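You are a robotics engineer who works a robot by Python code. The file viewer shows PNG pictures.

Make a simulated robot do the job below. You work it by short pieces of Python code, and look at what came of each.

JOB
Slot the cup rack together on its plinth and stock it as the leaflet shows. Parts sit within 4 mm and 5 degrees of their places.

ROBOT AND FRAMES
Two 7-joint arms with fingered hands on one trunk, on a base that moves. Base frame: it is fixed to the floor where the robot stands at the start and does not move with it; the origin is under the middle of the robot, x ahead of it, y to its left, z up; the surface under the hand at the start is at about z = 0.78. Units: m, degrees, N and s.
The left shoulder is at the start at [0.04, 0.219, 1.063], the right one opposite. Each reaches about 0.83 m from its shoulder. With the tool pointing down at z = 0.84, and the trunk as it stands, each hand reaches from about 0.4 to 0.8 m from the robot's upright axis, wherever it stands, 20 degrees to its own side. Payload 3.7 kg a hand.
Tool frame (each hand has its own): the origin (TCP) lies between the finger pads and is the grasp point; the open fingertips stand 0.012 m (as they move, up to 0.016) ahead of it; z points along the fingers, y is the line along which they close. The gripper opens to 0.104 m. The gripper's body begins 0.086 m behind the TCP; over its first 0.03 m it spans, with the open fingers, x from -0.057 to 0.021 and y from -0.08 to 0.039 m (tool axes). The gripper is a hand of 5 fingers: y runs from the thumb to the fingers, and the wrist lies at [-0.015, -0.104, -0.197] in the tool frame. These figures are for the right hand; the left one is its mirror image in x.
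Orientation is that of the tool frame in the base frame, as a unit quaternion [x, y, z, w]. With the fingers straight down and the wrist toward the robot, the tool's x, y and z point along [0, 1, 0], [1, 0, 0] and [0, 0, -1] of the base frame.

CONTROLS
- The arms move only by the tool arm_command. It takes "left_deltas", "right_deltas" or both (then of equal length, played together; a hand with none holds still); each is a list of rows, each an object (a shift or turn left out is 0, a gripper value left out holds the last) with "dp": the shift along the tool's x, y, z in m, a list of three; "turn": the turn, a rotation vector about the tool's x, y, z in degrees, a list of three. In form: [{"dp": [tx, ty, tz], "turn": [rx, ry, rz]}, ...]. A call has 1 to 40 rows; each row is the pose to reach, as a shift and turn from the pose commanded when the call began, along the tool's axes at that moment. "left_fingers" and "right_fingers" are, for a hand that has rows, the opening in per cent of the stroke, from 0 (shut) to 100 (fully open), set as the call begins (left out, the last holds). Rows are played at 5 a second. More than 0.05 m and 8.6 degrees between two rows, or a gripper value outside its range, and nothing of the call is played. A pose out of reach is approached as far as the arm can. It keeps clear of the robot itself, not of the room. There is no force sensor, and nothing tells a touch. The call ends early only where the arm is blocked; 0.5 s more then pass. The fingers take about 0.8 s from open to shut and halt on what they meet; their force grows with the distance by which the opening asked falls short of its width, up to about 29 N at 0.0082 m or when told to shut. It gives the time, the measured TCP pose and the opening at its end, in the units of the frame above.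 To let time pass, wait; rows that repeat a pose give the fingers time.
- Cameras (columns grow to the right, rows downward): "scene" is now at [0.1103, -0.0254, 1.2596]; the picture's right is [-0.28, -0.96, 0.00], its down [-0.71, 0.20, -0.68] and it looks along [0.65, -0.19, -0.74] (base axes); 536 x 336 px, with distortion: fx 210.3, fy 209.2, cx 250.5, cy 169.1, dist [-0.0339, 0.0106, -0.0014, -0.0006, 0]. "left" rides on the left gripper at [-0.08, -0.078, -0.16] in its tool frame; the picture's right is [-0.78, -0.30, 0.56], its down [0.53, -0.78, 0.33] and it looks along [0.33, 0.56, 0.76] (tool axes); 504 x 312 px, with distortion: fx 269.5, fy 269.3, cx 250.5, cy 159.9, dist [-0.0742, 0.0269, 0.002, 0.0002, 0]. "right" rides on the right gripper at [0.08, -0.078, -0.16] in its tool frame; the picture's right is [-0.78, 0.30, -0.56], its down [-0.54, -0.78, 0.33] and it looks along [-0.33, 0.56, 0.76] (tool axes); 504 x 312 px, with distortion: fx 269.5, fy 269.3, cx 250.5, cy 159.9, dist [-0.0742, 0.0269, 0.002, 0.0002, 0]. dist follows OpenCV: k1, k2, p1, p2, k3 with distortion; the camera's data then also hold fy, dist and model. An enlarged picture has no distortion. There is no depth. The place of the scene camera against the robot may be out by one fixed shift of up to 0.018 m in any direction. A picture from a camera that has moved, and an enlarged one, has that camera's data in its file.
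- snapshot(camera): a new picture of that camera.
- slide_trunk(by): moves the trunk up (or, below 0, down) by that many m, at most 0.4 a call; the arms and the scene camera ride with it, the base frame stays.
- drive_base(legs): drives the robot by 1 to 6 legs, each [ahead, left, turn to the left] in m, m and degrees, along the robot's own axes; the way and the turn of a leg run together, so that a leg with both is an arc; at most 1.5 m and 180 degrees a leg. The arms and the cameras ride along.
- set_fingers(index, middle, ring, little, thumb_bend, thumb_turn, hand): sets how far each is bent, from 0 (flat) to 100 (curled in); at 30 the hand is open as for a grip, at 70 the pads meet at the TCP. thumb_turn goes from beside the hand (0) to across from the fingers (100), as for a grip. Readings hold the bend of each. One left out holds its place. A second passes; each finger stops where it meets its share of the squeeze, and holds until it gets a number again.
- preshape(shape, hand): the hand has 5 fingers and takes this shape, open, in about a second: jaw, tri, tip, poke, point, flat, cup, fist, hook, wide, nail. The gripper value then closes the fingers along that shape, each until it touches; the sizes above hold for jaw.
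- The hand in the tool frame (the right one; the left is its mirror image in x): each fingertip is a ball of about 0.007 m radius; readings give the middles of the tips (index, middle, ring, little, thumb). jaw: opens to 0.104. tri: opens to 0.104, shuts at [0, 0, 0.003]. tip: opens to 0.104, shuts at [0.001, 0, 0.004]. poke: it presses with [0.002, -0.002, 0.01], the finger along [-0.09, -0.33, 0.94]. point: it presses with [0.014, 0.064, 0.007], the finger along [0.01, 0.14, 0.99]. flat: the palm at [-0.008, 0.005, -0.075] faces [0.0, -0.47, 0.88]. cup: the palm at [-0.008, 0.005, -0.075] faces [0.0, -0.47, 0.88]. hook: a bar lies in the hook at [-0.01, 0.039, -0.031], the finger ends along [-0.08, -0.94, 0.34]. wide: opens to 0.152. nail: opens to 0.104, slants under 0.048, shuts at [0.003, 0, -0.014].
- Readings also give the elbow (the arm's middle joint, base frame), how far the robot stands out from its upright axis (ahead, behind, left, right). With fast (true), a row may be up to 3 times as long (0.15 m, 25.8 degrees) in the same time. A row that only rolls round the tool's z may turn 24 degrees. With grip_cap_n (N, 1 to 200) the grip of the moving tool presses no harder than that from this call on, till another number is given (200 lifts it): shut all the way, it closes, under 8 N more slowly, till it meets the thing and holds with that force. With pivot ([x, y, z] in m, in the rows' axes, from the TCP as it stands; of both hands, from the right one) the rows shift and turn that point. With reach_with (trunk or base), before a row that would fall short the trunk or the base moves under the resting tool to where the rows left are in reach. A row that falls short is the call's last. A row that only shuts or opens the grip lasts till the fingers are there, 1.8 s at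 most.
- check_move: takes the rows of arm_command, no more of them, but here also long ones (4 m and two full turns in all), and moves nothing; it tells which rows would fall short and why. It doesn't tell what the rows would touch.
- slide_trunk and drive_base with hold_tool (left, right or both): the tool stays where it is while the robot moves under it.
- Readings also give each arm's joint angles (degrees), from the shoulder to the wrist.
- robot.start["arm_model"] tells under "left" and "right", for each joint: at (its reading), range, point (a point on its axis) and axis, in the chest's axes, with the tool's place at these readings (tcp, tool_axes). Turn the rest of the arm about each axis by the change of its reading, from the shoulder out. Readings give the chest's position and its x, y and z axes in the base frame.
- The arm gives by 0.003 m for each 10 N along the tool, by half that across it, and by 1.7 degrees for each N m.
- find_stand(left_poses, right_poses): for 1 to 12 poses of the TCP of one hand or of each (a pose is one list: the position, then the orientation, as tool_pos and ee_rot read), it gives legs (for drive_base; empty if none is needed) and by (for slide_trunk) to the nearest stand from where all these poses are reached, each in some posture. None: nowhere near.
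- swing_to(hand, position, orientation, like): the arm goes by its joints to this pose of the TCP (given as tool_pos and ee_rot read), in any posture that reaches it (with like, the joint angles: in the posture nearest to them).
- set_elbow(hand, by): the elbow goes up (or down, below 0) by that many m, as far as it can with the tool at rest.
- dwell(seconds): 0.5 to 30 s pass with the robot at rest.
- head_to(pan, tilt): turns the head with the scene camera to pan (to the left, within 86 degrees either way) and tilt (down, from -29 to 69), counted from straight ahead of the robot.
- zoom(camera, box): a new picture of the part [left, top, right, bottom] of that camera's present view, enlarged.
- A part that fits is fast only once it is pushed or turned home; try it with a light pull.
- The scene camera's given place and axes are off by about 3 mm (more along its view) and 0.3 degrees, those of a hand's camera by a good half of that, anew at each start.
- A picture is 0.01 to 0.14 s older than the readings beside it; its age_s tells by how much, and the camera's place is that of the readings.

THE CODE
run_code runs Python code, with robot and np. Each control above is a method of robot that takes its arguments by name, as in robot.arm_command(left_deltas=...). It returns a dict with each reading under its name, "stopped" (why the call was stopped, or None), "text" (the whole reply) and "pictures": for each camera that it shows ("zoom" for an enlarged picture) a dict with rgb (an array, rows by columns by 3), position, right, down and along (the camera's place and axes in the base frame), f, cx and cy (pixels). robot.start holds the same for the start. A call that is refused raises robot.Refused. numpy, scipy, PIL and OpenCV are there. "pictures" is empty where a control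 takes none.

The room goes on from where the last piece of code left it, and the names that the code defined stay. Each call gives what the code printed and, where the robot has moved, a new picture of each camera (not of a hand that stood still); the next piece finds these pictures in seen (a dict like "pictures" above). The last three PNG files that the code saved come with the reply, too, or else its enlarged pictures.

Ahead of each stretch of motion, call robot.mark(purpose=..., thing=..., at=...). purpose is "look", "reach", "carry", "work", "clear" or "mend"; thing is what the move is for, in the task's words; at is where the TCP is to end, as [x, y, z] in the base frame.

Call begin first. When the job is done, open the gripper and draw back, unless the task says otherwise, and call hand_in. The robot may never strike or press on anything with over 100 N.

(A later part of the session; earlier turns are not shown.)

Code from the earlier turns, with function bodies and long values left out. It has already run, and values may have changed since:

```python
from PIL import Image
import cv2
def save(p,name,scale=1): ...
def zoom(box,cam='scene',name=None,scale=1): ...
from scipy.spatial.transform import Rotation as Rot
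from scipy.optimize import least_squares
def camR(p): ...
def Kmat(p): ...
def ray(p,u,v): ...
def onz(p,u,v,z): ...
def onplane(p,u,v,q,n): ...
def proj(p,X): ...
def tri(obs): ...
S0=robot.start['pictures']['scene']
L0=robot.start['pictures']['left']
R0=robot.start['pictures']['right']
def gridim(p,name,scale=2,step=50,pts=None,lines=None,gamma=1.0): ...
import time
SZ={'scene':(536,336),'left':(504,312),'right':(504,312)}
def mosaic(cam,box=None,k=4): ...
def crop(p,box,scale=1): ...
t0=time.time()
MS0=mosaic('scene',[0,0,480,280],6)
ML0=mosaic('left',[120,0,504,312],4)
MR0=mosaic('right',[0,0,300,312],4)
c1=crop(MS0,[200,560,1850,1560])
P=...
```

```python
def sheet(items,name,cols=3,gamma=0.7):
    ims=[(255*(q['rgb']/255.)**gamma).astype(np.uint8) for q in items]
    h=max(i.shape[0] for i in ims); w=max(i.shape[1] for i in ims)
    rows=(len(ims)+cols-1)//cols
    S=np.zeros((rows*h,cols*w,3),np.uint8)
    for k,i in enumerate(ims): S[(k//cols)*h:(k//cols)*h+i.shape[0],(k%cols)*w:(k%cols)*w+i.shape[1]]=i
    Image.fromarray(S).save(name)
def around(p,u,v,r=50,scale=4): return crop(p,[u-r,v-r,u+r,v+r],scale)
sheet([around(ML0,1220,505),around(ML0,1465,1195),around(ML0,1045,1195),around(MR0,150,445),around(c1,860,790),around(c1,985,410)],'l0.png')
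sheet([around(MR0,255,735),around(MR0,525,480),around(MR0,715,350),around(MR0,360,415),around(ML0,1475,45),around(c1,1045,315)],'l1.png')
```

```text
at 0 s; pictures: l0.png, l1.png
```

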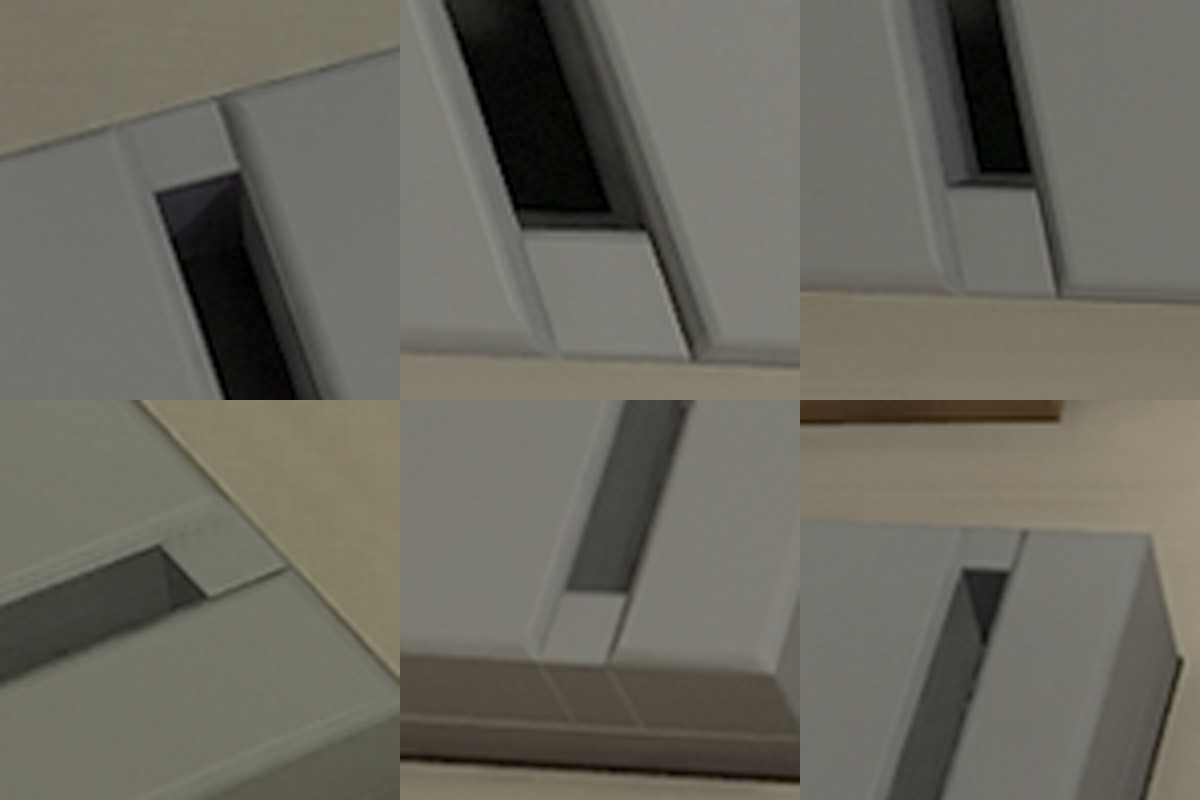

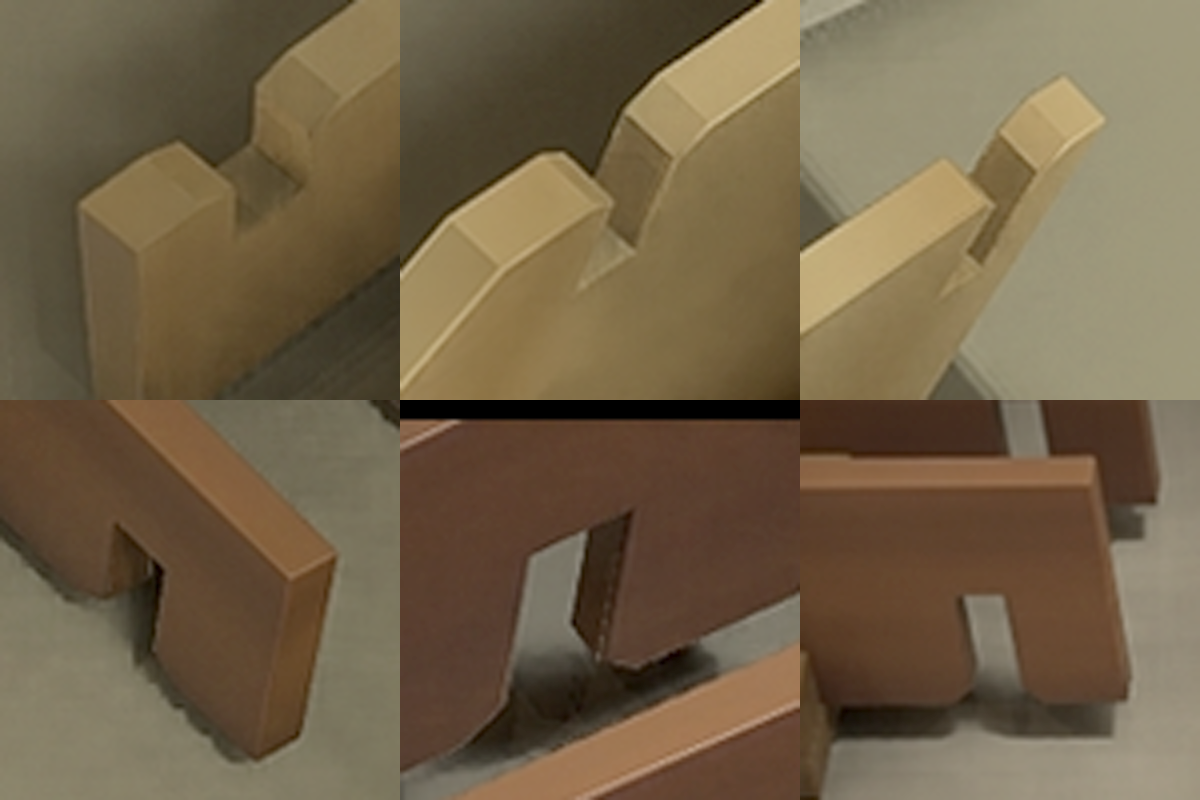

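```python
def Rz(a): a=np.radians(a); return np.array([[np.cos(a),-np.sin(a),0],[np.sin(a),np.cos(a),0],[0,0,1.]])
def RV(v): return Rot.from_rotvec(np.radians(v)).as_matrix()
CAL={}
for c in ['scene','left','right']:
    for k in ['tx','ty','tz','rx','ry','rz']: CAL[c+k]=0.
for k in 'xyz': CAL['sh'+k]=0.
def camprior():
    pr={}
    for c,(st,sr) in dict(scene=(0.002,0.2),left=(0.0013,0.12),right=(0.0013,0.12)).items():
        for k in ['tx','ty']: pr[c+k]=(0,st)
        pr[c+'tz']=(0,st*1.7)
        for k in ['rx','ry','rz']: pr[c+k]=(0,sr)
    for k in 'xyz': pr['sh'+k]=(0,0.008)
    return pr
def cor(p,V=None):
    V=CAL if V is None else V
    if p.get('done'): return p
    c=p['cam']; R=camR(p); q=dict(p)
    pos=np.array(p['position'])+R@np.array([V[c+'tx'],V[c+'ty'],V[c+'tz']])
    if c=='scene': pos=pos+Rz(p.get('head',0))@np.array([V['shx'],V['shy'],V['shz']])
    R=R@RV([V[c+'rx'],V[c+'ry'],V[c+'rz']])
    q.update(position=pos,right=R[:,0],down=R[:,1],along=R[:,2],done=True); return q
def solve(V0,free,resfun,prior={},loss='soft_l1',verbose=True):
    V=dict(V0); sc=np.array([0.001 if abs(prior.get(k,(0,0.001))[1])<0.05 else 0.1 for k in free])
    def f(x):
        for k,a in zip(free,x): V[k]=a
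        r=np.asarray(resfun(V),float)
        if loss!='linear': r=np.sign(r)*np.sqrt(2*(np.sqrt(1+r*r)-1))
        return np.concatenate([r,[(V[k]-m)/s for k,(m,s) in prior.items() if k in free]])
    s=least_squares(f,[V0[k] for k in free],x_scale='jac',diff_step=None)
    f(s.x)
    try: sd=np.sqrt(np.diag(np.linalg.inv(s.jac.T@s.jac)))
    except Exception: sd=np.full(len(free),np.nan)
    if verbose: print('rms',np.sqrt(np.mean(np.asarray(resfun(V))**2)).round(2),' '.join(f'{k}={V[k]:.4f}({d:.4f})' for k,d in zip(free,sd)))
    return dict(V)
# plinth frame: a = depth (away), b = left, origin top centre
def PL(V,a,b,z=0): return np.array([V['px'],V['py'],V['pz']])+Rz(V['pyaw'])@np.array([a,b,z])
def gb(V,i): return (2.5-i)*V['pitch']   # groove 1..4 from left
def RL(V,i,b,z,a): return np.array([V[f'r{i}x'],V[f'r{i}y'],V['rz']])+Rz(V['ryaw'])@np.array([a,b,z])
OB=[ (ML0,1208.4,502.6,lambda V:PL(V,V['gl']/2,gb(V,3)+V['gw']/2)),(ML0,1229.6,497.6,lambda V:PL(V,V['gl']/2,gb(V,3)-V['gw']/2)),(ML0,1223.9,479.9,lambda V:PL(V,V['D']/2,gb(V,3)-V['gw']/2)),
(ML0,1445.1,1201.9,lambda V:PL(V,-V['gl']/2,gb(V,3)+V['gw']/2)),(ML0,1476.6,1201.9,lambda V:PL(V,-V['gl']/2,gb(V,3)-V['gw']/2)),(ML0,1487.6,1234.1,lambda V:PL(V,-V['D']/2,gb(V,3)-V['gw']/2)),
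(ML0,1031.4,1190.9,lambda V:PL(V,-V['gl']/2,gb(V,2)+V['gw']/2)),(ML0,1053.6,1191.9,lambda V:PL(V,-V['gl']/2,gb(V,2)-V['gw']/2)),(ML0,1058.9,1218.6,lambda V:PL(V,-V['D']/2,gb(V,2)-V['gw']/2)),
(MR0,140.1,430.9,lambda V:PL(V,V['gl']/2,gb(V,4)+V['gw']/2)),(MR0,151.9,443.9,lambda V:PL(V,V['gl']/2,gb(V,4)-V['gw']/2)),(MR0,171.1,436.4,lambda V:PL(V,V['D']/2,gb(V,4)-V['gw']/2)),
(c1,851.1,787.4,lambda V:PL(V,-V['gl']/2,gb(V,4)+V['gw']/2)),(c1,866.6,787.9,lambda V:PL(V,-V['gl']/2,gb(V,4)-V['gw']/2)),(c1,862.1,805.4,lambda V:PL(V,-V['D']/2,gb(V,4)-V['gw']/2)),
(c1,974.9,401.9,lambda V:PL(V,V['gl']/2,gb(V,4)+V['gw']/2)),(c1,987.4,402.1,lambda V:PL(V,V['gl']/2,gb(V,4)-V['gw']/2)),(c1,990.6,392.4,lambda V:PL(V,V['D']/2,gb(V,4)-V['gw']/2)),
(c1,1022,393,lambda V:PL(V,V['D']/2,-V['L']/2)),(c1,1029.9,424.6,lambda V:PL(V,V['D']/2,-V['L']/2,-V['H'])),(MR0,208,498,lambda V:PL(V,V['D']/2,-V['L']/2,-V['H'])),(MR0,204,470,lambda V:PL(V,V['D']/2,-V['L']/2)),
(c1,388,368,lambda V:PL(V,V['D']/2,V['L']/2)),(ML0,649,637,lambda V:PL(V,V['D']/2,V['L']/2)),(c1,74,763,lambda V:PL(V,-V['D']/2,V['L']/2)),(c1,919,835,lambda V:PL(V,-V['D']/2,-V['L']/2,-V['H'])),
(c1,376,762,lambda V:PL(V,-V['gl']/2,gb(V,2)-V['gw']/2)),(c1,620,774,lambda V:PL(V,-V['gl']/2,gb(V,3)-V['gw']/2)),(c1,139,749,lambda V:PL(V,-V['gl']/2,gb(V,1)-V['gw']/2)),(ML0,748,1185,lambda V:PL(V,-V['gl']/2,gb(V,1)-V['gw']/2)),
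(ML0,684,642,lambda V:PL(V,V['gl']/2,gb(V,1)+V['gw']/2)),(ML0,914,582,lambda V:PL(V,V['gl']/2,gb(V,2)+V['gw']/2)),
(c1,1067.6,286.4,lambda V:RL(V,1,-V['RL']/2,0,-V['T']/2)),(c1,1067.6,279,lambda V:RL(V,1,-V['RL']/2,0,V['T']/2)),(c1,1076.6,339.5,lambda V:RL(V,1,-V['RL']/2,-V['RH'],-V['T']/2)),
(MR0,381.9,409.6,lambda V:RL(V,1,-V['RL']/2,0,-V['T']/2)),(MR0,393.9,403.1,lambda V:RL(V,1,-V['RL']/2,0,V['T']/2)),(MR0,374.4,455,lambda V:RL(V,1,-V['RL']/2,-V['RH'],-V['T']/2)),
(c1,441,292,lambda V:RL(V,1,V['RL']/2,0,-V['T']/2)),(ML0,660,526,lambda V:RL(V,1,V['RL']/2,0,V['T']/2)),
]
V=dict(CAL); V.update(px=.54,py=.18,pz=.805,pyaw=-19.5,pitch=.1,gl=.22,gw=.008,D=.24,L=.34,H=.024,r1x=.66,r1y=.1,rz=.84,ryaw=-15,RL=.34,RH=.05,T=.006)
FP=[P[k] for k in ['lfL','lfR','gcone','washer','d1top','d4top']]
def res_pts(V,OB,FP=[]):
    cache={}; r=[]
    def C(p):
        if id(p) not in cache: cache[id(p)]=cor(p,V)
        return cache[id(p)]
    for p,u,v,fn in OB: r+=list((proj(C(p),fn(V))[0]-[u,v])/1.0)
    for o in FP:
        X,_=tri([(C(p),u,v) for p,u,v in o])
        for p,u,v in o: r+=list((proj(C(p),X)[0]-[u,v])/1.5)
    return np.array(r)
V=solve(V,list(V.keys()),lambda V:res_pts(V,OB,FP),camprior())
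print(res_pts(V,OB,FP).round(1).reshape(-1,2).T)
```

```text
rms 0.53 scenetx=-0.0001(0.0019) scenety=0.0002(0.0019) scenetz=0.0023(0.0031) scenerx=0.0098(0.1004) scenery=-0.0908(0.1024) scenerz=0.2622(0.0835) lefttx=-0.0007(0.0012) leftty=0.0000(0.0011) lefttz=-0.0019(0.0018) leftrx=-0.0584(0.1023) leftry=-0.0427(0.0991) leftrz=-0.0767(0.0982) righttx=-0.0001(0.0012) rightty=0.0003(0.0011) righttz=0.0016(0.0016) rightrx=-0.0392(0.1118) rightry=-0.0332(0.1125) rightrz=0.0733(0.0975) shx=0.0065(0.0032) shy=0.0004(0.0025) shz=-0.0115(0.0030) px=0.5253(0.0016) py=0.1774(0.0015) pz=0.8052(0.0033) pyaw=-19.6877(0.0991) pitch=0.0995(0.0007) gl=0.2122(0.0014) gw=0.0062(0.0002) D=0.2265(0.0015) L=0.3381(0.0023) H=0.0241(0.0006) r1x=0.6729(0.0024) r1y=0.1054(0.0013) rz=0.8280(0.0033) ryaw=-15.5881(0.1514) RL=0.3338(0.0023) RH=0.0389(0.0008) T=0.0052(0.0005)
[[-0.1 -0.1 -0.6  0.3 -0.2 -0.1  0.5  0.3  0.3 -0.4  0.1  0.9  0.5  0.6 -0.2  0.4 -0.1 -0.2  0.4 -0.3 -1.3  0.2  0.2  0.  -1.8 -1.   1.7  0.2  0.4
  -0.4 -0.2 -0.4 -0.5  0.5 -0.3  0.6 -0.2 -0.2 -1.1  0.4  0.3 -0.  -0.2  0.1  1.2 -0.9 -0.3  0.2 -0.4  0.3 -0.3  0.2]
 [ 0.4 -0.3 -0.2 -0.2  0.5  0.1  0.5  0.  -0.1 -0.1 -0.  -0.6  0.1  0.5  0.  -0.3 -0.  -0.2  0.5  0.9  0.   0.4  0.1  0.2 -1.3 -0.3 -0.4  0.9 -0.4
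  -0.7  0.6 -0.6 -0.5  0.6  0.1 -0.1  0.4 -0.1  0.6 -1.  -0.4  0.6 -0.1  0.3 -0.1 -1.1 -0.   0.3 -0.2  0.6 -0.   0.3]]
at 0 s; pictures: none, as the robot has not moved
```

```python
for k in CAL: CAL[k]=V[k]
V0=dict(V)
cS,cL,cR=cor(c1),cor(ML0),cor(MR0)
A,e=tri([(cS,1201,32),(cR,735.7,324)]);print(A,e)
B,e=tri([(cS,1206,409),(cR,231.4,741.5)]);print(B,e)
d=(A-B)*[1,1,0];d/=np.linalg.norm(d);print(np.degrees(np.arctan2(d[1],d[0])))
n=np.array([-d[1],d[0],0])
pts=dict(fbot=(244,796),ftop=(238.4,747.1),s1ch=(262.6,730.4),s1bf=(263.6,743.9),s1bb=(280.6,731.6),knee=(360,659),sh=(499.4,497.1),s2bf=(519.1,502.6),s2bb=(534.1,491.6),s2cht=(552.1,460.6),s2chb=(542.6,469.6),s3cht=(712.6,351.4),s3bf=(699.6,374.1),s3bb=(710.4,366.4),btop=(740.9,329.6),bbot=(645,481))
for k,(u,v) in pts.items():
    X=onplane(cR,u,v,B-n*0.0025,n); print(k,round((X-B)@d,4),round(X[2],4))
q=crop(c1,[1150,0,1530,540],2.4); gridim(q,'l0.png',1,gamma=0.7)
q=crop(MR0,[200,300,980,1020],1.7); gridim(q,'l1.png',1,gamma=0.7)
```

```text
[ 0.6852 -0.1477  0.9288] [0.4, 0.4]
[ 0.4793 -0.0973  0.8658] [0.8, 0.8]
-13.775140432023113
fbot 0.0015 0.7871
ftop 0.0005 0.8616
s1ch 0.0088 0.8602
s1bf 0.0092 0.842
s1bb 0.0154 0.8414
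knee 0.045 0.8591
sh 0.0901 0.9299
s2bf 0.1035 0.909
s2bb 0.1102 0.9094
s2cht 0.1125 0.9297
s2chb 0.109 0.9272
s3cht 0.1961 0.9266
s3bf 0.1973 0.9091
s3bb 0.2039 0.9092
btop 0.2119 0.9291
bbot 0.2131 0.7963
at 0 s; pictures: l0.png, l1.png
```

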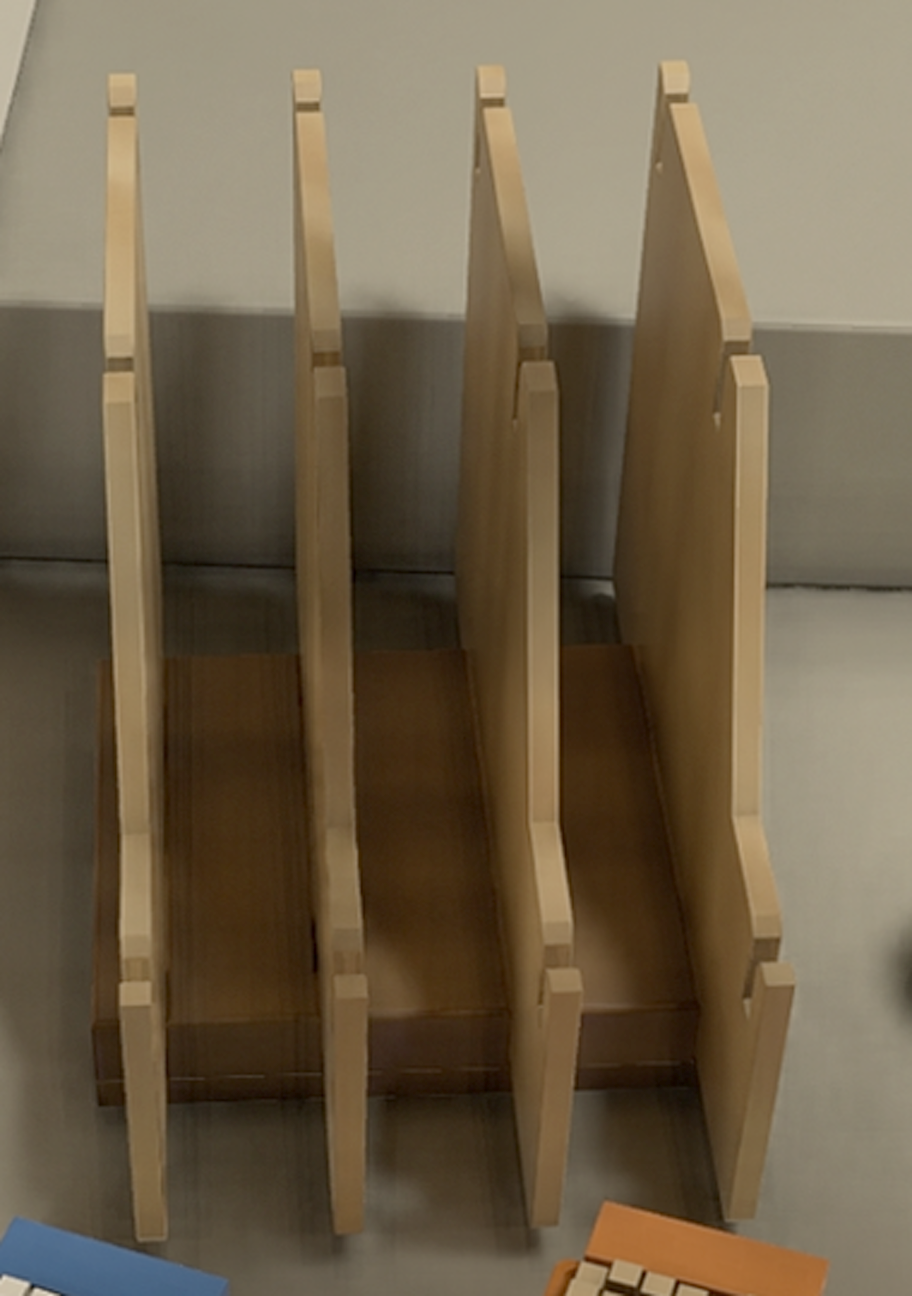

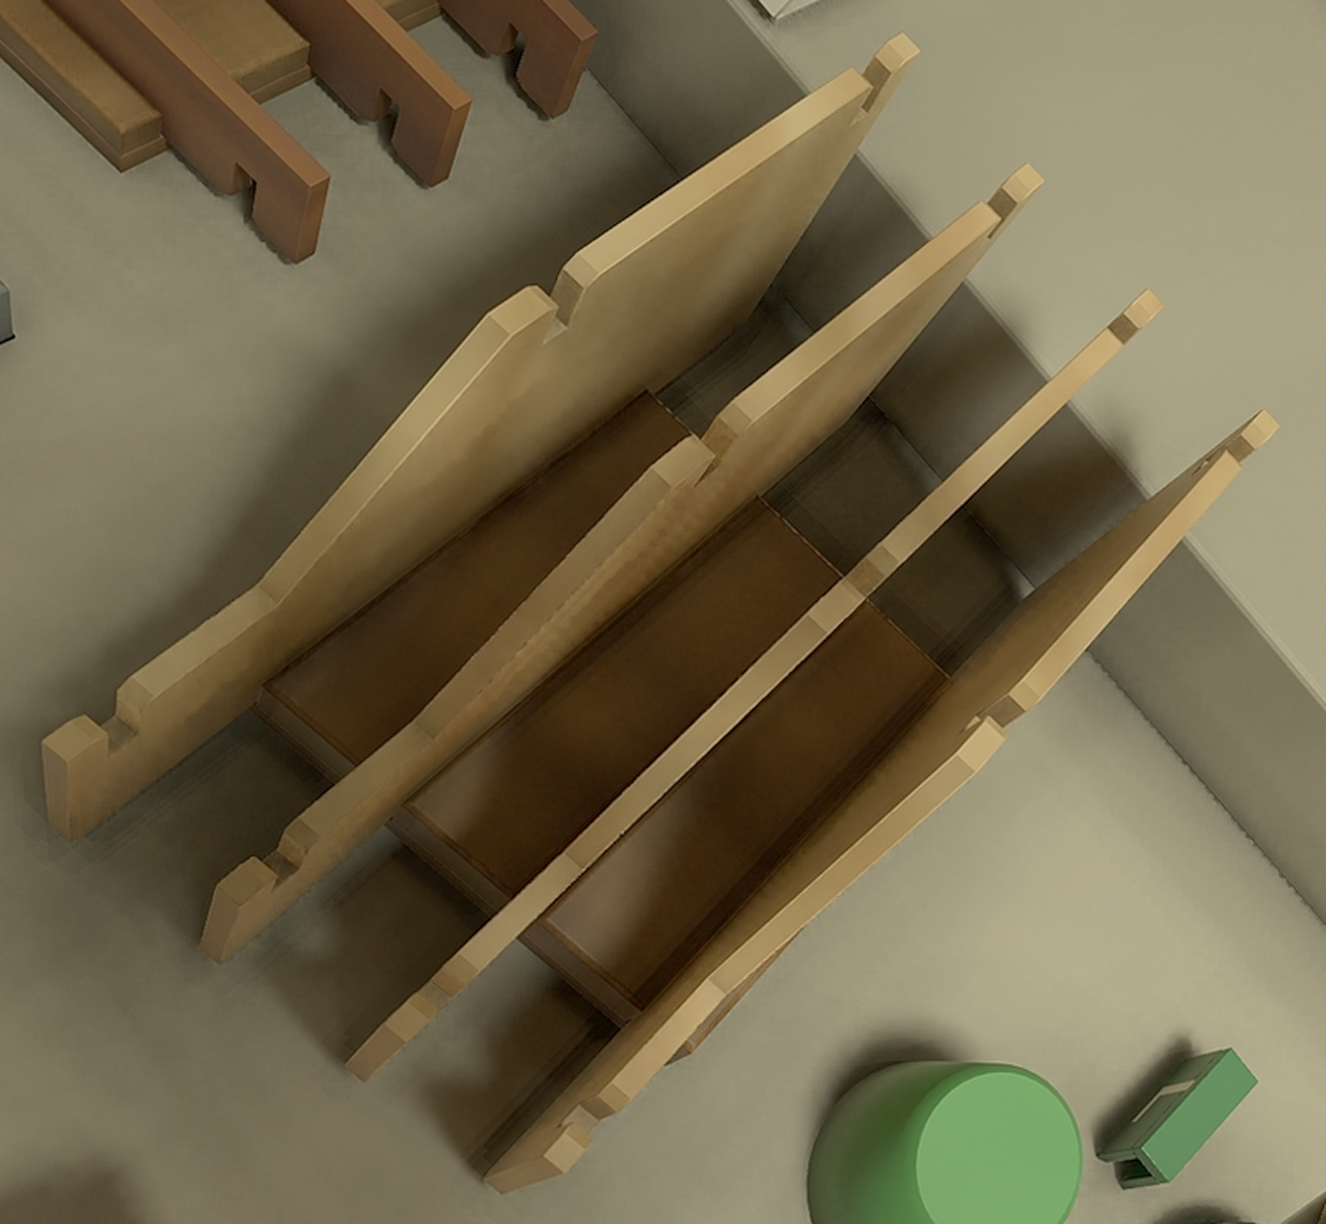

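```python
q1=crop(c1,[1150,0,1530,540],2.4); q2=crop(MR0,[200,300,980,1020],1.7)
# divider frame: s along length from the front, t to the left, h up from bottom edge ; origin: bottom edge middle
def DV(V,i,s,t,h):
    return np.array([V[f'd{i}x'],V[f'd{i}y'],V['dz']])+Rz(V[f'd{i}yaw'])@RV([V[f'd{i}roll'],0,0])@np.array([s-V['DL']/2,t,h])
D1={1:[(109,74),(135,74),(104,402),(134,402),(120,1007),(151,1007),(137,1241),(167,1240)],
2:[(293,70),(320,70),(315,396),(345,396),(335,999),(367,999),(334,1234),(363,1233)],
3:[(477,67),(504,66),(527,391),(557,391),(550,992),(582,991),(529,1227),(558,1226)],
4:[(660,62),(688,61),(737,386),(768,385),(763,985),(795,985),(725,1220),(755,1218)]}
D2={1:[(902,32),(920,51),(488,314),(509,336),(42,742),(66,760),None,(72,841)],
2:[(1028,163),(1045,181),(652,467),(673,489),(215,887),(237,907),(200,947),(221,964)],
3:[(1148,289),(1164,305),(809,616),(829,636),(382,1028),(404,1046),(345,1064),(364,1081)],
4:[(1263,409),(1279,426),(957,756),(976,775),(542,1158),(564,1175),(484,1178),(503,1193)]}
def dfn(i,j):
    sg=1 if j%2==0 else -1
    return lambda V: DV(V,i,[V['DL'],V['Dsh'],0,0][j//2],sg*V['DT']/2,[V['DH'],V['DH'],V['Dlo'],0][j//2])
def toparent(q,par,u,v): return ((u-q['cx'])/q['f']*par['f']+par['cx'],(v-q['cy'])/q['f']*par['f']+par['cy'])
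OB2=[]
for D,q,par in [(D1,q1,c1),(D2,q2,MR0)]:
    for i in D:
        for j,a in enumerate(D[i]):
            if a: OB2.append((par,*toparent(q,par,*a),dfn(i,j)))
for i in range(1,5):
    V.update({f'd{i}x':0.582-0.0095*(i-1),f'd{i}y':-0.1225-0.039*(i-1),f'd{i}yaw':-13.8,f'd{i}roll':0})
V.update(dz=.787,DL=.212,Dsh=.09,DT=.005,DH=.142,Dlo=.074)
pr=camprior(); pr['pitch']=(0.1,0.0007)
V=solve(V,list(V.keys()),lambda V:res_pts(V,OB+OB2,FP[:4]),pr)
for k in CAL: CAL[k]=V[k]
V0=dict(V)
```

```text
rms 0.51 scenetx=-0.0000(0.0019) scenety=0.0002(0.0019) scenetz=0.0022(0.0031) scenerx=-0.0593(0.0811) scenery=-0.1777(0.0879) scenerz=0.2279(0.0716) lefttx=-0.0006(0.0011) leftty=0.0004(0.0011) lefttz=-0.0021(0.0016) leftrx=-0.1113(0.0989) leftry=-0.0589(0.0968) leftrz=-0.1024(0.0925) righttx=0.0001(0.0012) rightty=0.0001(0.0011) righttz=0.0021(0.0015) rightrx=-0.1955(0.0881) rightry=-0.0561(0.0891) rightrz=0.1039(0.0791) shx=0.0057(0.0030) shy=-0.0011(0.0024) shz=-0.0112(0.0030) px=0.5251(0.0014) py=0.1777(0.0014) pz=0.8039(0.0026) pyaw=-19.6277(0.0884) pitch=0.0999(0.0005) gl=0.2129(0.0010) gw=0.0062(0.0002) D=0.2272(0.0011) L=0.3393(0.0016) H=0.0242(0.0006) r1x=0.6731(0.0020) r1y=0.1055(0.0012) rz=0.8267(0.0026) ryaw=-15.5662(0.1439) RL=0.3350(0.0017) RH=0.0391(0.0008) T=0.0053(0.0005) d1x=0.5824(0.0016) d1y=-0.1227(0.0013) d1yaw=-13.9766(0.1387) d1roll=0.0440(0.1942) d2x=0.5727(0.0016) d2y=-0.1616(0.0014) d2yaw=-14.0139(0.1388) d2roll=0.0214(0.1765) d3x=0.5632(0.0016) d3y=-0.1998(0.0015) d3yaw=-13.8094(0.1465) d3roll=0.3385(0.1873) d4x=0.5536(0.0015) d4y=-0.2387(0.0016) d4yaw=-13.8007(0.1521) d4roll=0.2474(0.1926) dz=0.7892(0.0027) DL=0.2109(0.0012) Dsh=0.0898(0.0006) DT=0.0056(0.0001) DH=0.1394(0.0008) Dlo=0.0688(0.0005)
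at 0 s; pictures: none, as the robot has not moved
```

```python
YAW=-19.63
def W(u,v,z): return Rz(YAW)@np.array([u,v,z],float)
def UV(X): return np.asarray(X)@Rz(YAW)
cS,cL,cR=cor(MS0),cor(ML0),cor(MR0)
q3=crop(MS0,[0,200,900,1500]); gridim(q3,'l0.png',1,gamma=0.7)
q4=crop(MS0,[1750,600,2837,1657]); gridim(q4,'l1.png',1,gamma=0.7)
for n,(u,v),z in [('tabL1',(277,1200),.78),('tabL2',(312,700),.78),('shelfbot',(540,412),.78),('shelfbot',(460,447),.78)]:
    print(n,UV(onz(cL,u,v,z)))
for n,(u,v),z in [('shelfbot',(950,810),.78)]:
    print(n,UV(onz(cR,u,v,z)))
for k in ['lfL','lfR','gcone','washer']: print(k,UV(tri([(cor(p),u,v) for p,u,v in P[k]])[0]))
print('edge',UV(onz(cor(c1),0,830,.78)),UV(onz(cor(c1),1600,920,.78)))
```

```text
tabL1 [0.3147 0.7495 0.78  ]
tabL2 [0.5797 0.7507 0.78  ]
shelfbot [0.7187 0.5835 0.78  ]
shelfbot [0.7179 0.641  0.78  ]
shelfbot [ 0.7149 -0.1427  0.78  ]
lfL [0.7189 0.5541 0.8636]
lfR [0.7177 0.1343 0.8638]
gcone [ 0.571  -0.1233  0.8317]
washer [ 0.4704 -0.1246  0.7861]
edge [0.3015 0.5477 0.78  ] [ 0.3027 -0.0968  0.78  ]
at 0 s; pictures: l0.png, l1.png
```

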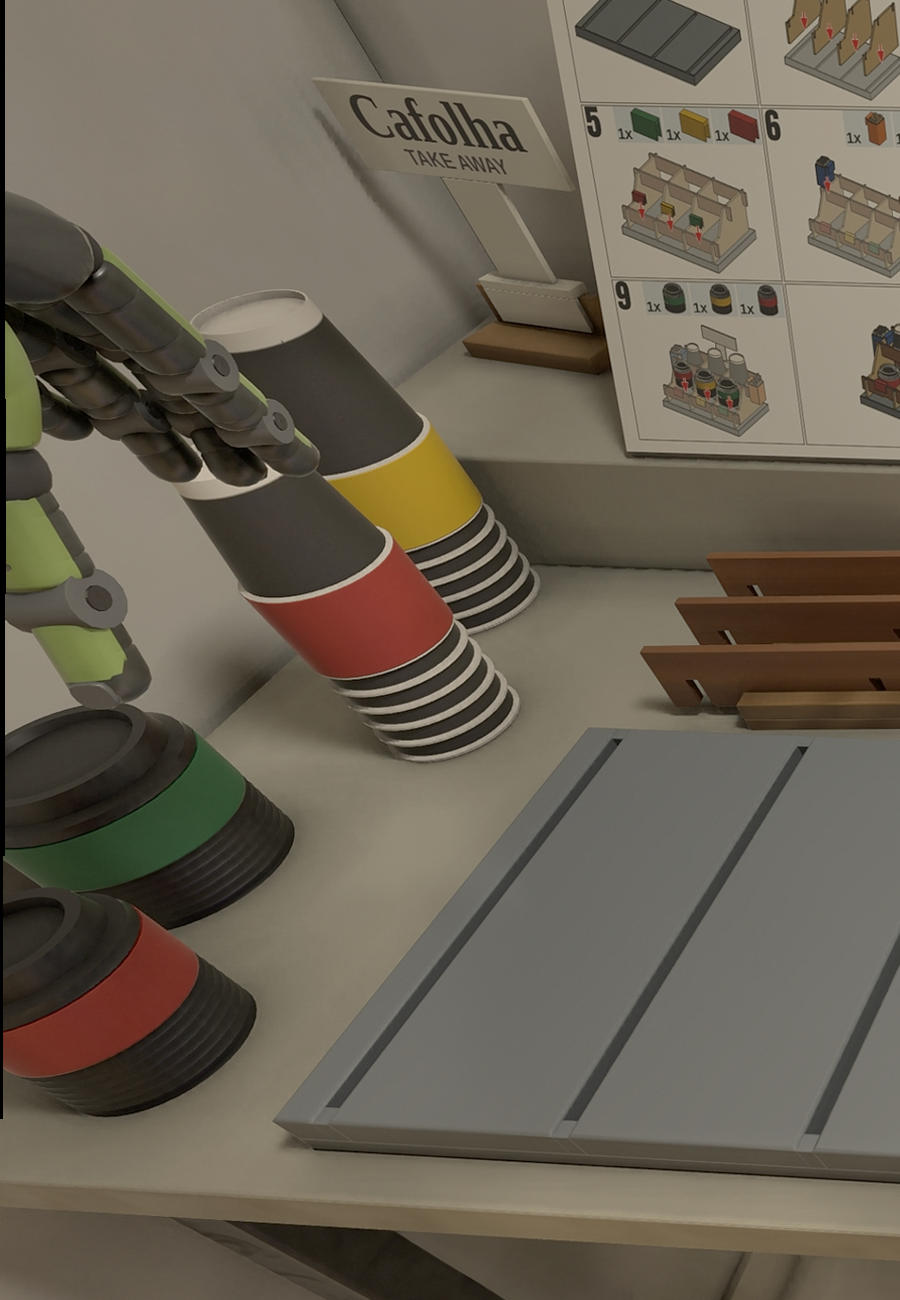

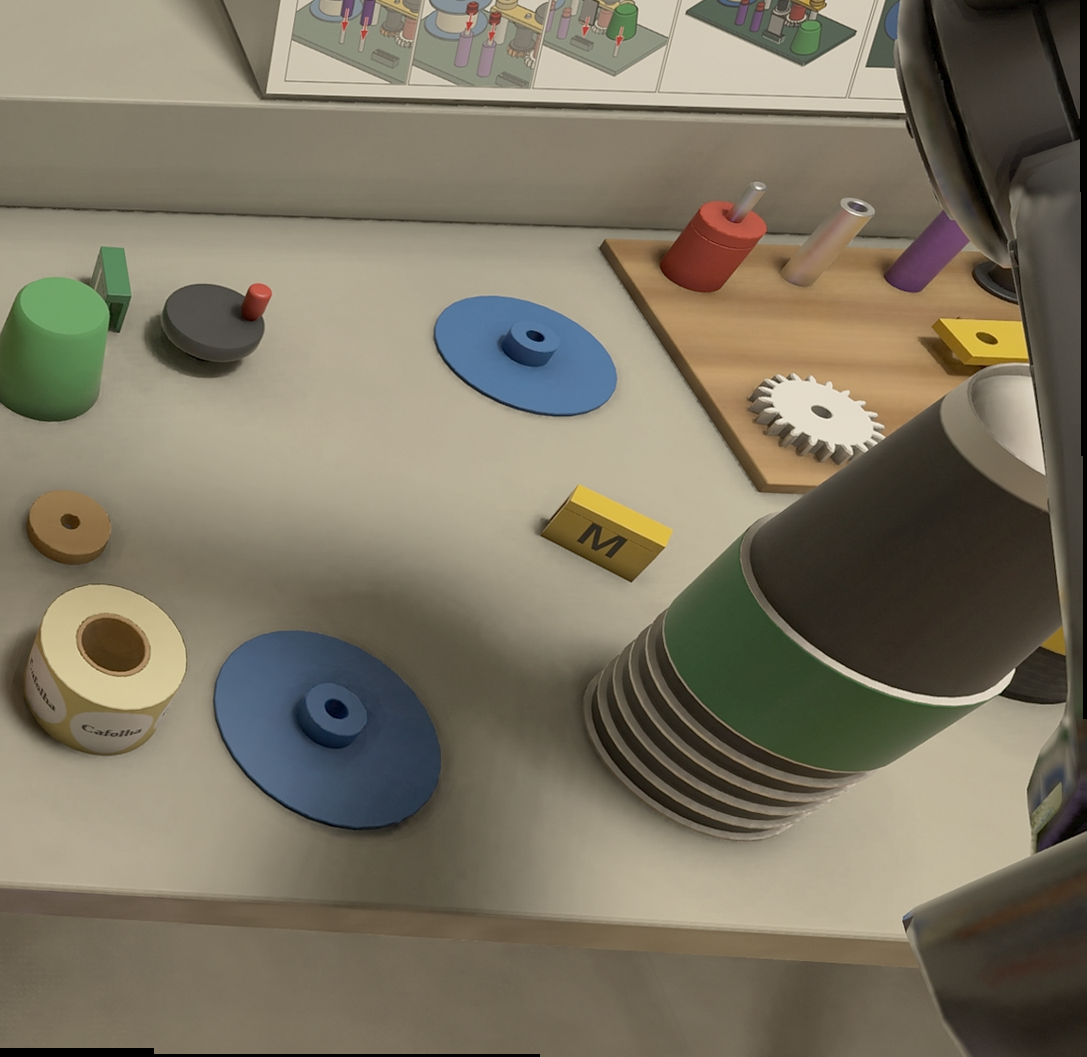

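```python
def plane_of(p,a,b):
    o,d1=ray(p,*a);_,d2=ray(p,*b);n=np.cross(d1,d2);return o,n/np.linalg.norm(n)
cq3=cor(q3);cq4=cor(q4)
o,n=plane_of(cL,(165,120),(245,225))
for a in [(335,0),(380,75)]: print('corner',UV(onplane(cq3,*a,o,n)))
for nme,a,b in [('signBR',(573,192),(302,36)),('signTL',(313,78),(45,75)),('signBL',(360,170),(118,140)),('footBL',(497,320),(280,229)),('footBR',(592,333),(366,190)),('standFL',(464,344),(265,268)),('ycuptop',(255,314),(168,360))]:
    X,e=tri([(cq3,*a),(cL,*b)]);print(nme,UV(X),e)
def fitcircle(p,pts,z):
    Q=np.array([onz(p,u,v,z)[:2] for u,v in pts])
    s=least_squares(lambda x:np.linalg.norm(Q-x[:2],axis=1)-x[2],[*Q.mean(0),.04]); return UV([*s.x[:2],z]),round(s.x[2],4),np.abs(s.fun).max().round(4)
print('rcup',fitcircle(cq3,[(388,750),(420,762),(470,752),(505,730),(520,705)],.782),fitcircle(cL,[(470,714),(505,712),(530,688),(541,655),(535,622)],.782))
print('ycup',fitcircle(cq3,[(475,632),(505,622),(530,602),(541,580)],.782))
print('glid',fitcircle(cq3,[(172,929),(225,912),(270,878),(292,845),(293,820)],.78))
print('rlid',fitcircle(cq3,[(75,1109),(115,1116),(180,1097),(230,1060),(256,1015)],.78))
print('gcup',fitcircle(cq4,[(584,712),(600,757),(650,805),(710,835),(760,839)],.782))
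print('ylid',UV(onz(cq4,1050,703,.78)))
print('yclip',UV(onz(cq4,542,535,.78)),UV(onz(cq4,632,581,.78)))
cc=cor(c1)
print('rclip',UV(onz(cc,1162,826,.78)),UV(onz(cc,1261,821,.78)))
print('sugar',[UV(onz(cc,*a,.78)) for a in [(1113,705),(1214,737),(1250,665)]])
print('stir',[UV(onz(cc,*a,.78)) for a in [(1349,696),(1457,727)]])
print('gclip',[UV(onz(cR,*a,.78)) for a in [(845,980),(860,998)]], [UV(tri([(cR,*a),(cq4,*b)])[0]) for a,b in [((923,917),(101,248)),((939,936),(125,248)),((868,975),(107,295)),((885,994),(131,295))]])
# arm model
AM=robot.start['arm_model']
def fk_chest(h,q,full=False):
    m=AM[h]; R=np.eye(3); t=np.zeros(3); pts=[];axs=[]
    for i in range(7):
        a=np.array(m['axis'][i]);a/=np.linalg.norm(a); p=np.array(m['point'][i])
        pts.append(R@p+t); axs.append(R@a)
        Ri=RV(a*(q[i]-m['at'][i])); t=R@(p-Ri@p)+t; R=R@Ri
    Rt=np.array(m['tool_axes']).T
    pos=R@np.array(m['tcp'])+t
    return (pos,R@Rt,np.array(pts),np.array(axs)) if full else (pos,R@Rt)
for h in ['left','right']:
    pos,R,pts,ax=fk_chest(h,robot.start[h+'_joint angles'],True); print(h,pos,pts[3],pts[5],(pts[5]-pos)@R, ax[6]@R)
```

```text
corner [0.8098 0.6502 1.0688]
corner [0.8551 0.6922 1.02  ]
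signBR [0.8418 0.6022 0.9629] [0.5, 0.5]
signTL [0.8688 0.7476 1.0135] [0.1, 0.1]
signBL [0.8553 0.7405 0.9694] [1.9, 1.9]
footBL [0.8486 0.7071 0.8777] [0.6, 0.6]
footBR [0.8397 0.6384 0.8752] [0.9, 0.9]
standFL [0.8419 0.7337 0.8642] [1.2, 1.2]
ycuptop [0.6687 0.6646 0.9674] [1.3, 1.3]
rcup (array([0.5707, 0.6158, 0.782 ]), np.float64(0.0324), np.float64(0.0007)) (array([0.5701, 0.6156, 0.782 ]), np.float64(0.0307), np.float64(0.0005))
ycup (array([0.6761, 0.6716, 0.782 ]), np.float64(0.0356), np.float64(0.0011))
glid (array([0.4625, 0.6795, 0.78  ]), np.float64(0.0407), np.float64(0.0015))
rlid (array([0.3634, 0.6145, 0.78  ]), np.float64(0.0336), np.float64(0.0007))
gcup (array([ 0.3731, -0.3665,  0.782 ]), np.float64(0.0398), np.float64(0.0004))
ylid [ 0.4026 -0.5289  0.78  ]
yclip [ 0.4801 -0.3491  0.78  ] [ 0.4558 -0.3799  0.78  ]
rclip [0.3306 0.0759 0.78  ] [0.335  0.0359 0.78  ]
sugar [array([0.3844, 0.1042, 0.78  ]), array([0.3715, 0.0586, 0.78  ]), array([0.408 , 0.0459, 0.78  ])]
stir [array([0.3948, 0.0013, 0.78  ]), array([ 0.3823, -0.0454,  0.78  ])]
gclip [array([ 0.609 , -0.1585,  0.78  ]), array([ 0.6085, -0.17  ,  0.78  ])] [array([ 0.6487, -0.1613,  0.8053]), array([ 0.6478, -0.1737,  0.8066]), array([ 0.6084, -0.1581,  0.8065]), array([ 0.608 , -0.1702,  0.8074])]
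left [ 0.5202  0.2711 -0.0324] [ 0.2606  0.444  -0.0284] [0.4152 0.2858 0.1645] [ 0.015  -0.1044 -0.1972] [-0.     -0.6018 -0.7986]
right [ 0.4714 -0.2409  0.0298] [ 0.2646 -0.441   0.0233] [ 0.3668 -0.256   0.2269] [-0.015  -0.1044 -0.1972] [0.     0.6018 0.7986]
at 0 s; pictures: none, as the robot has not moved
```

```python
S0['cam']='scene';L0['cam']='left';R0['cam']='right'
z1=zoom([0,220,300,336]);z1['cam']='scene';z2=zoom([236,220,536,336]);z2['cam']='scene'
gridim(z1,'l0.png',2,gamma=0.55);gridim(z2,'l1.png',2,gamma=0.55)
c=cor(S0)
for a in [(127,288),(270,301),(421,305)]: print(UV(onz(c,*a,0)))
print(UV(c['position']),UV(cL['position']))
for a in [(165,120),(245,225),(100,60)]:
    o,d=ray(cL,*a); print(UV(d)[1]/UV(d)[0])
print([UV(onz(cR,*a,.862)) for a in [(920,210),(1140,480)]])
```

```text
[0.3546 0.6972 0.    ]
[ 0.3434 -0.0676  0.    ]
[ 0.3626 -0.8394  0.    ]
[0.1194 0.0142 1.2467] [0.3551 0.3272 1.1891]
0.7592014238458414
0.7994673079111001
0.756280295278854
[array([0.908 , 0.1231, 0.862 ]), array([ 0.9138, -0.0762,  0.862 ])]
at 0 s; pictures: l0.png, l1.png
```

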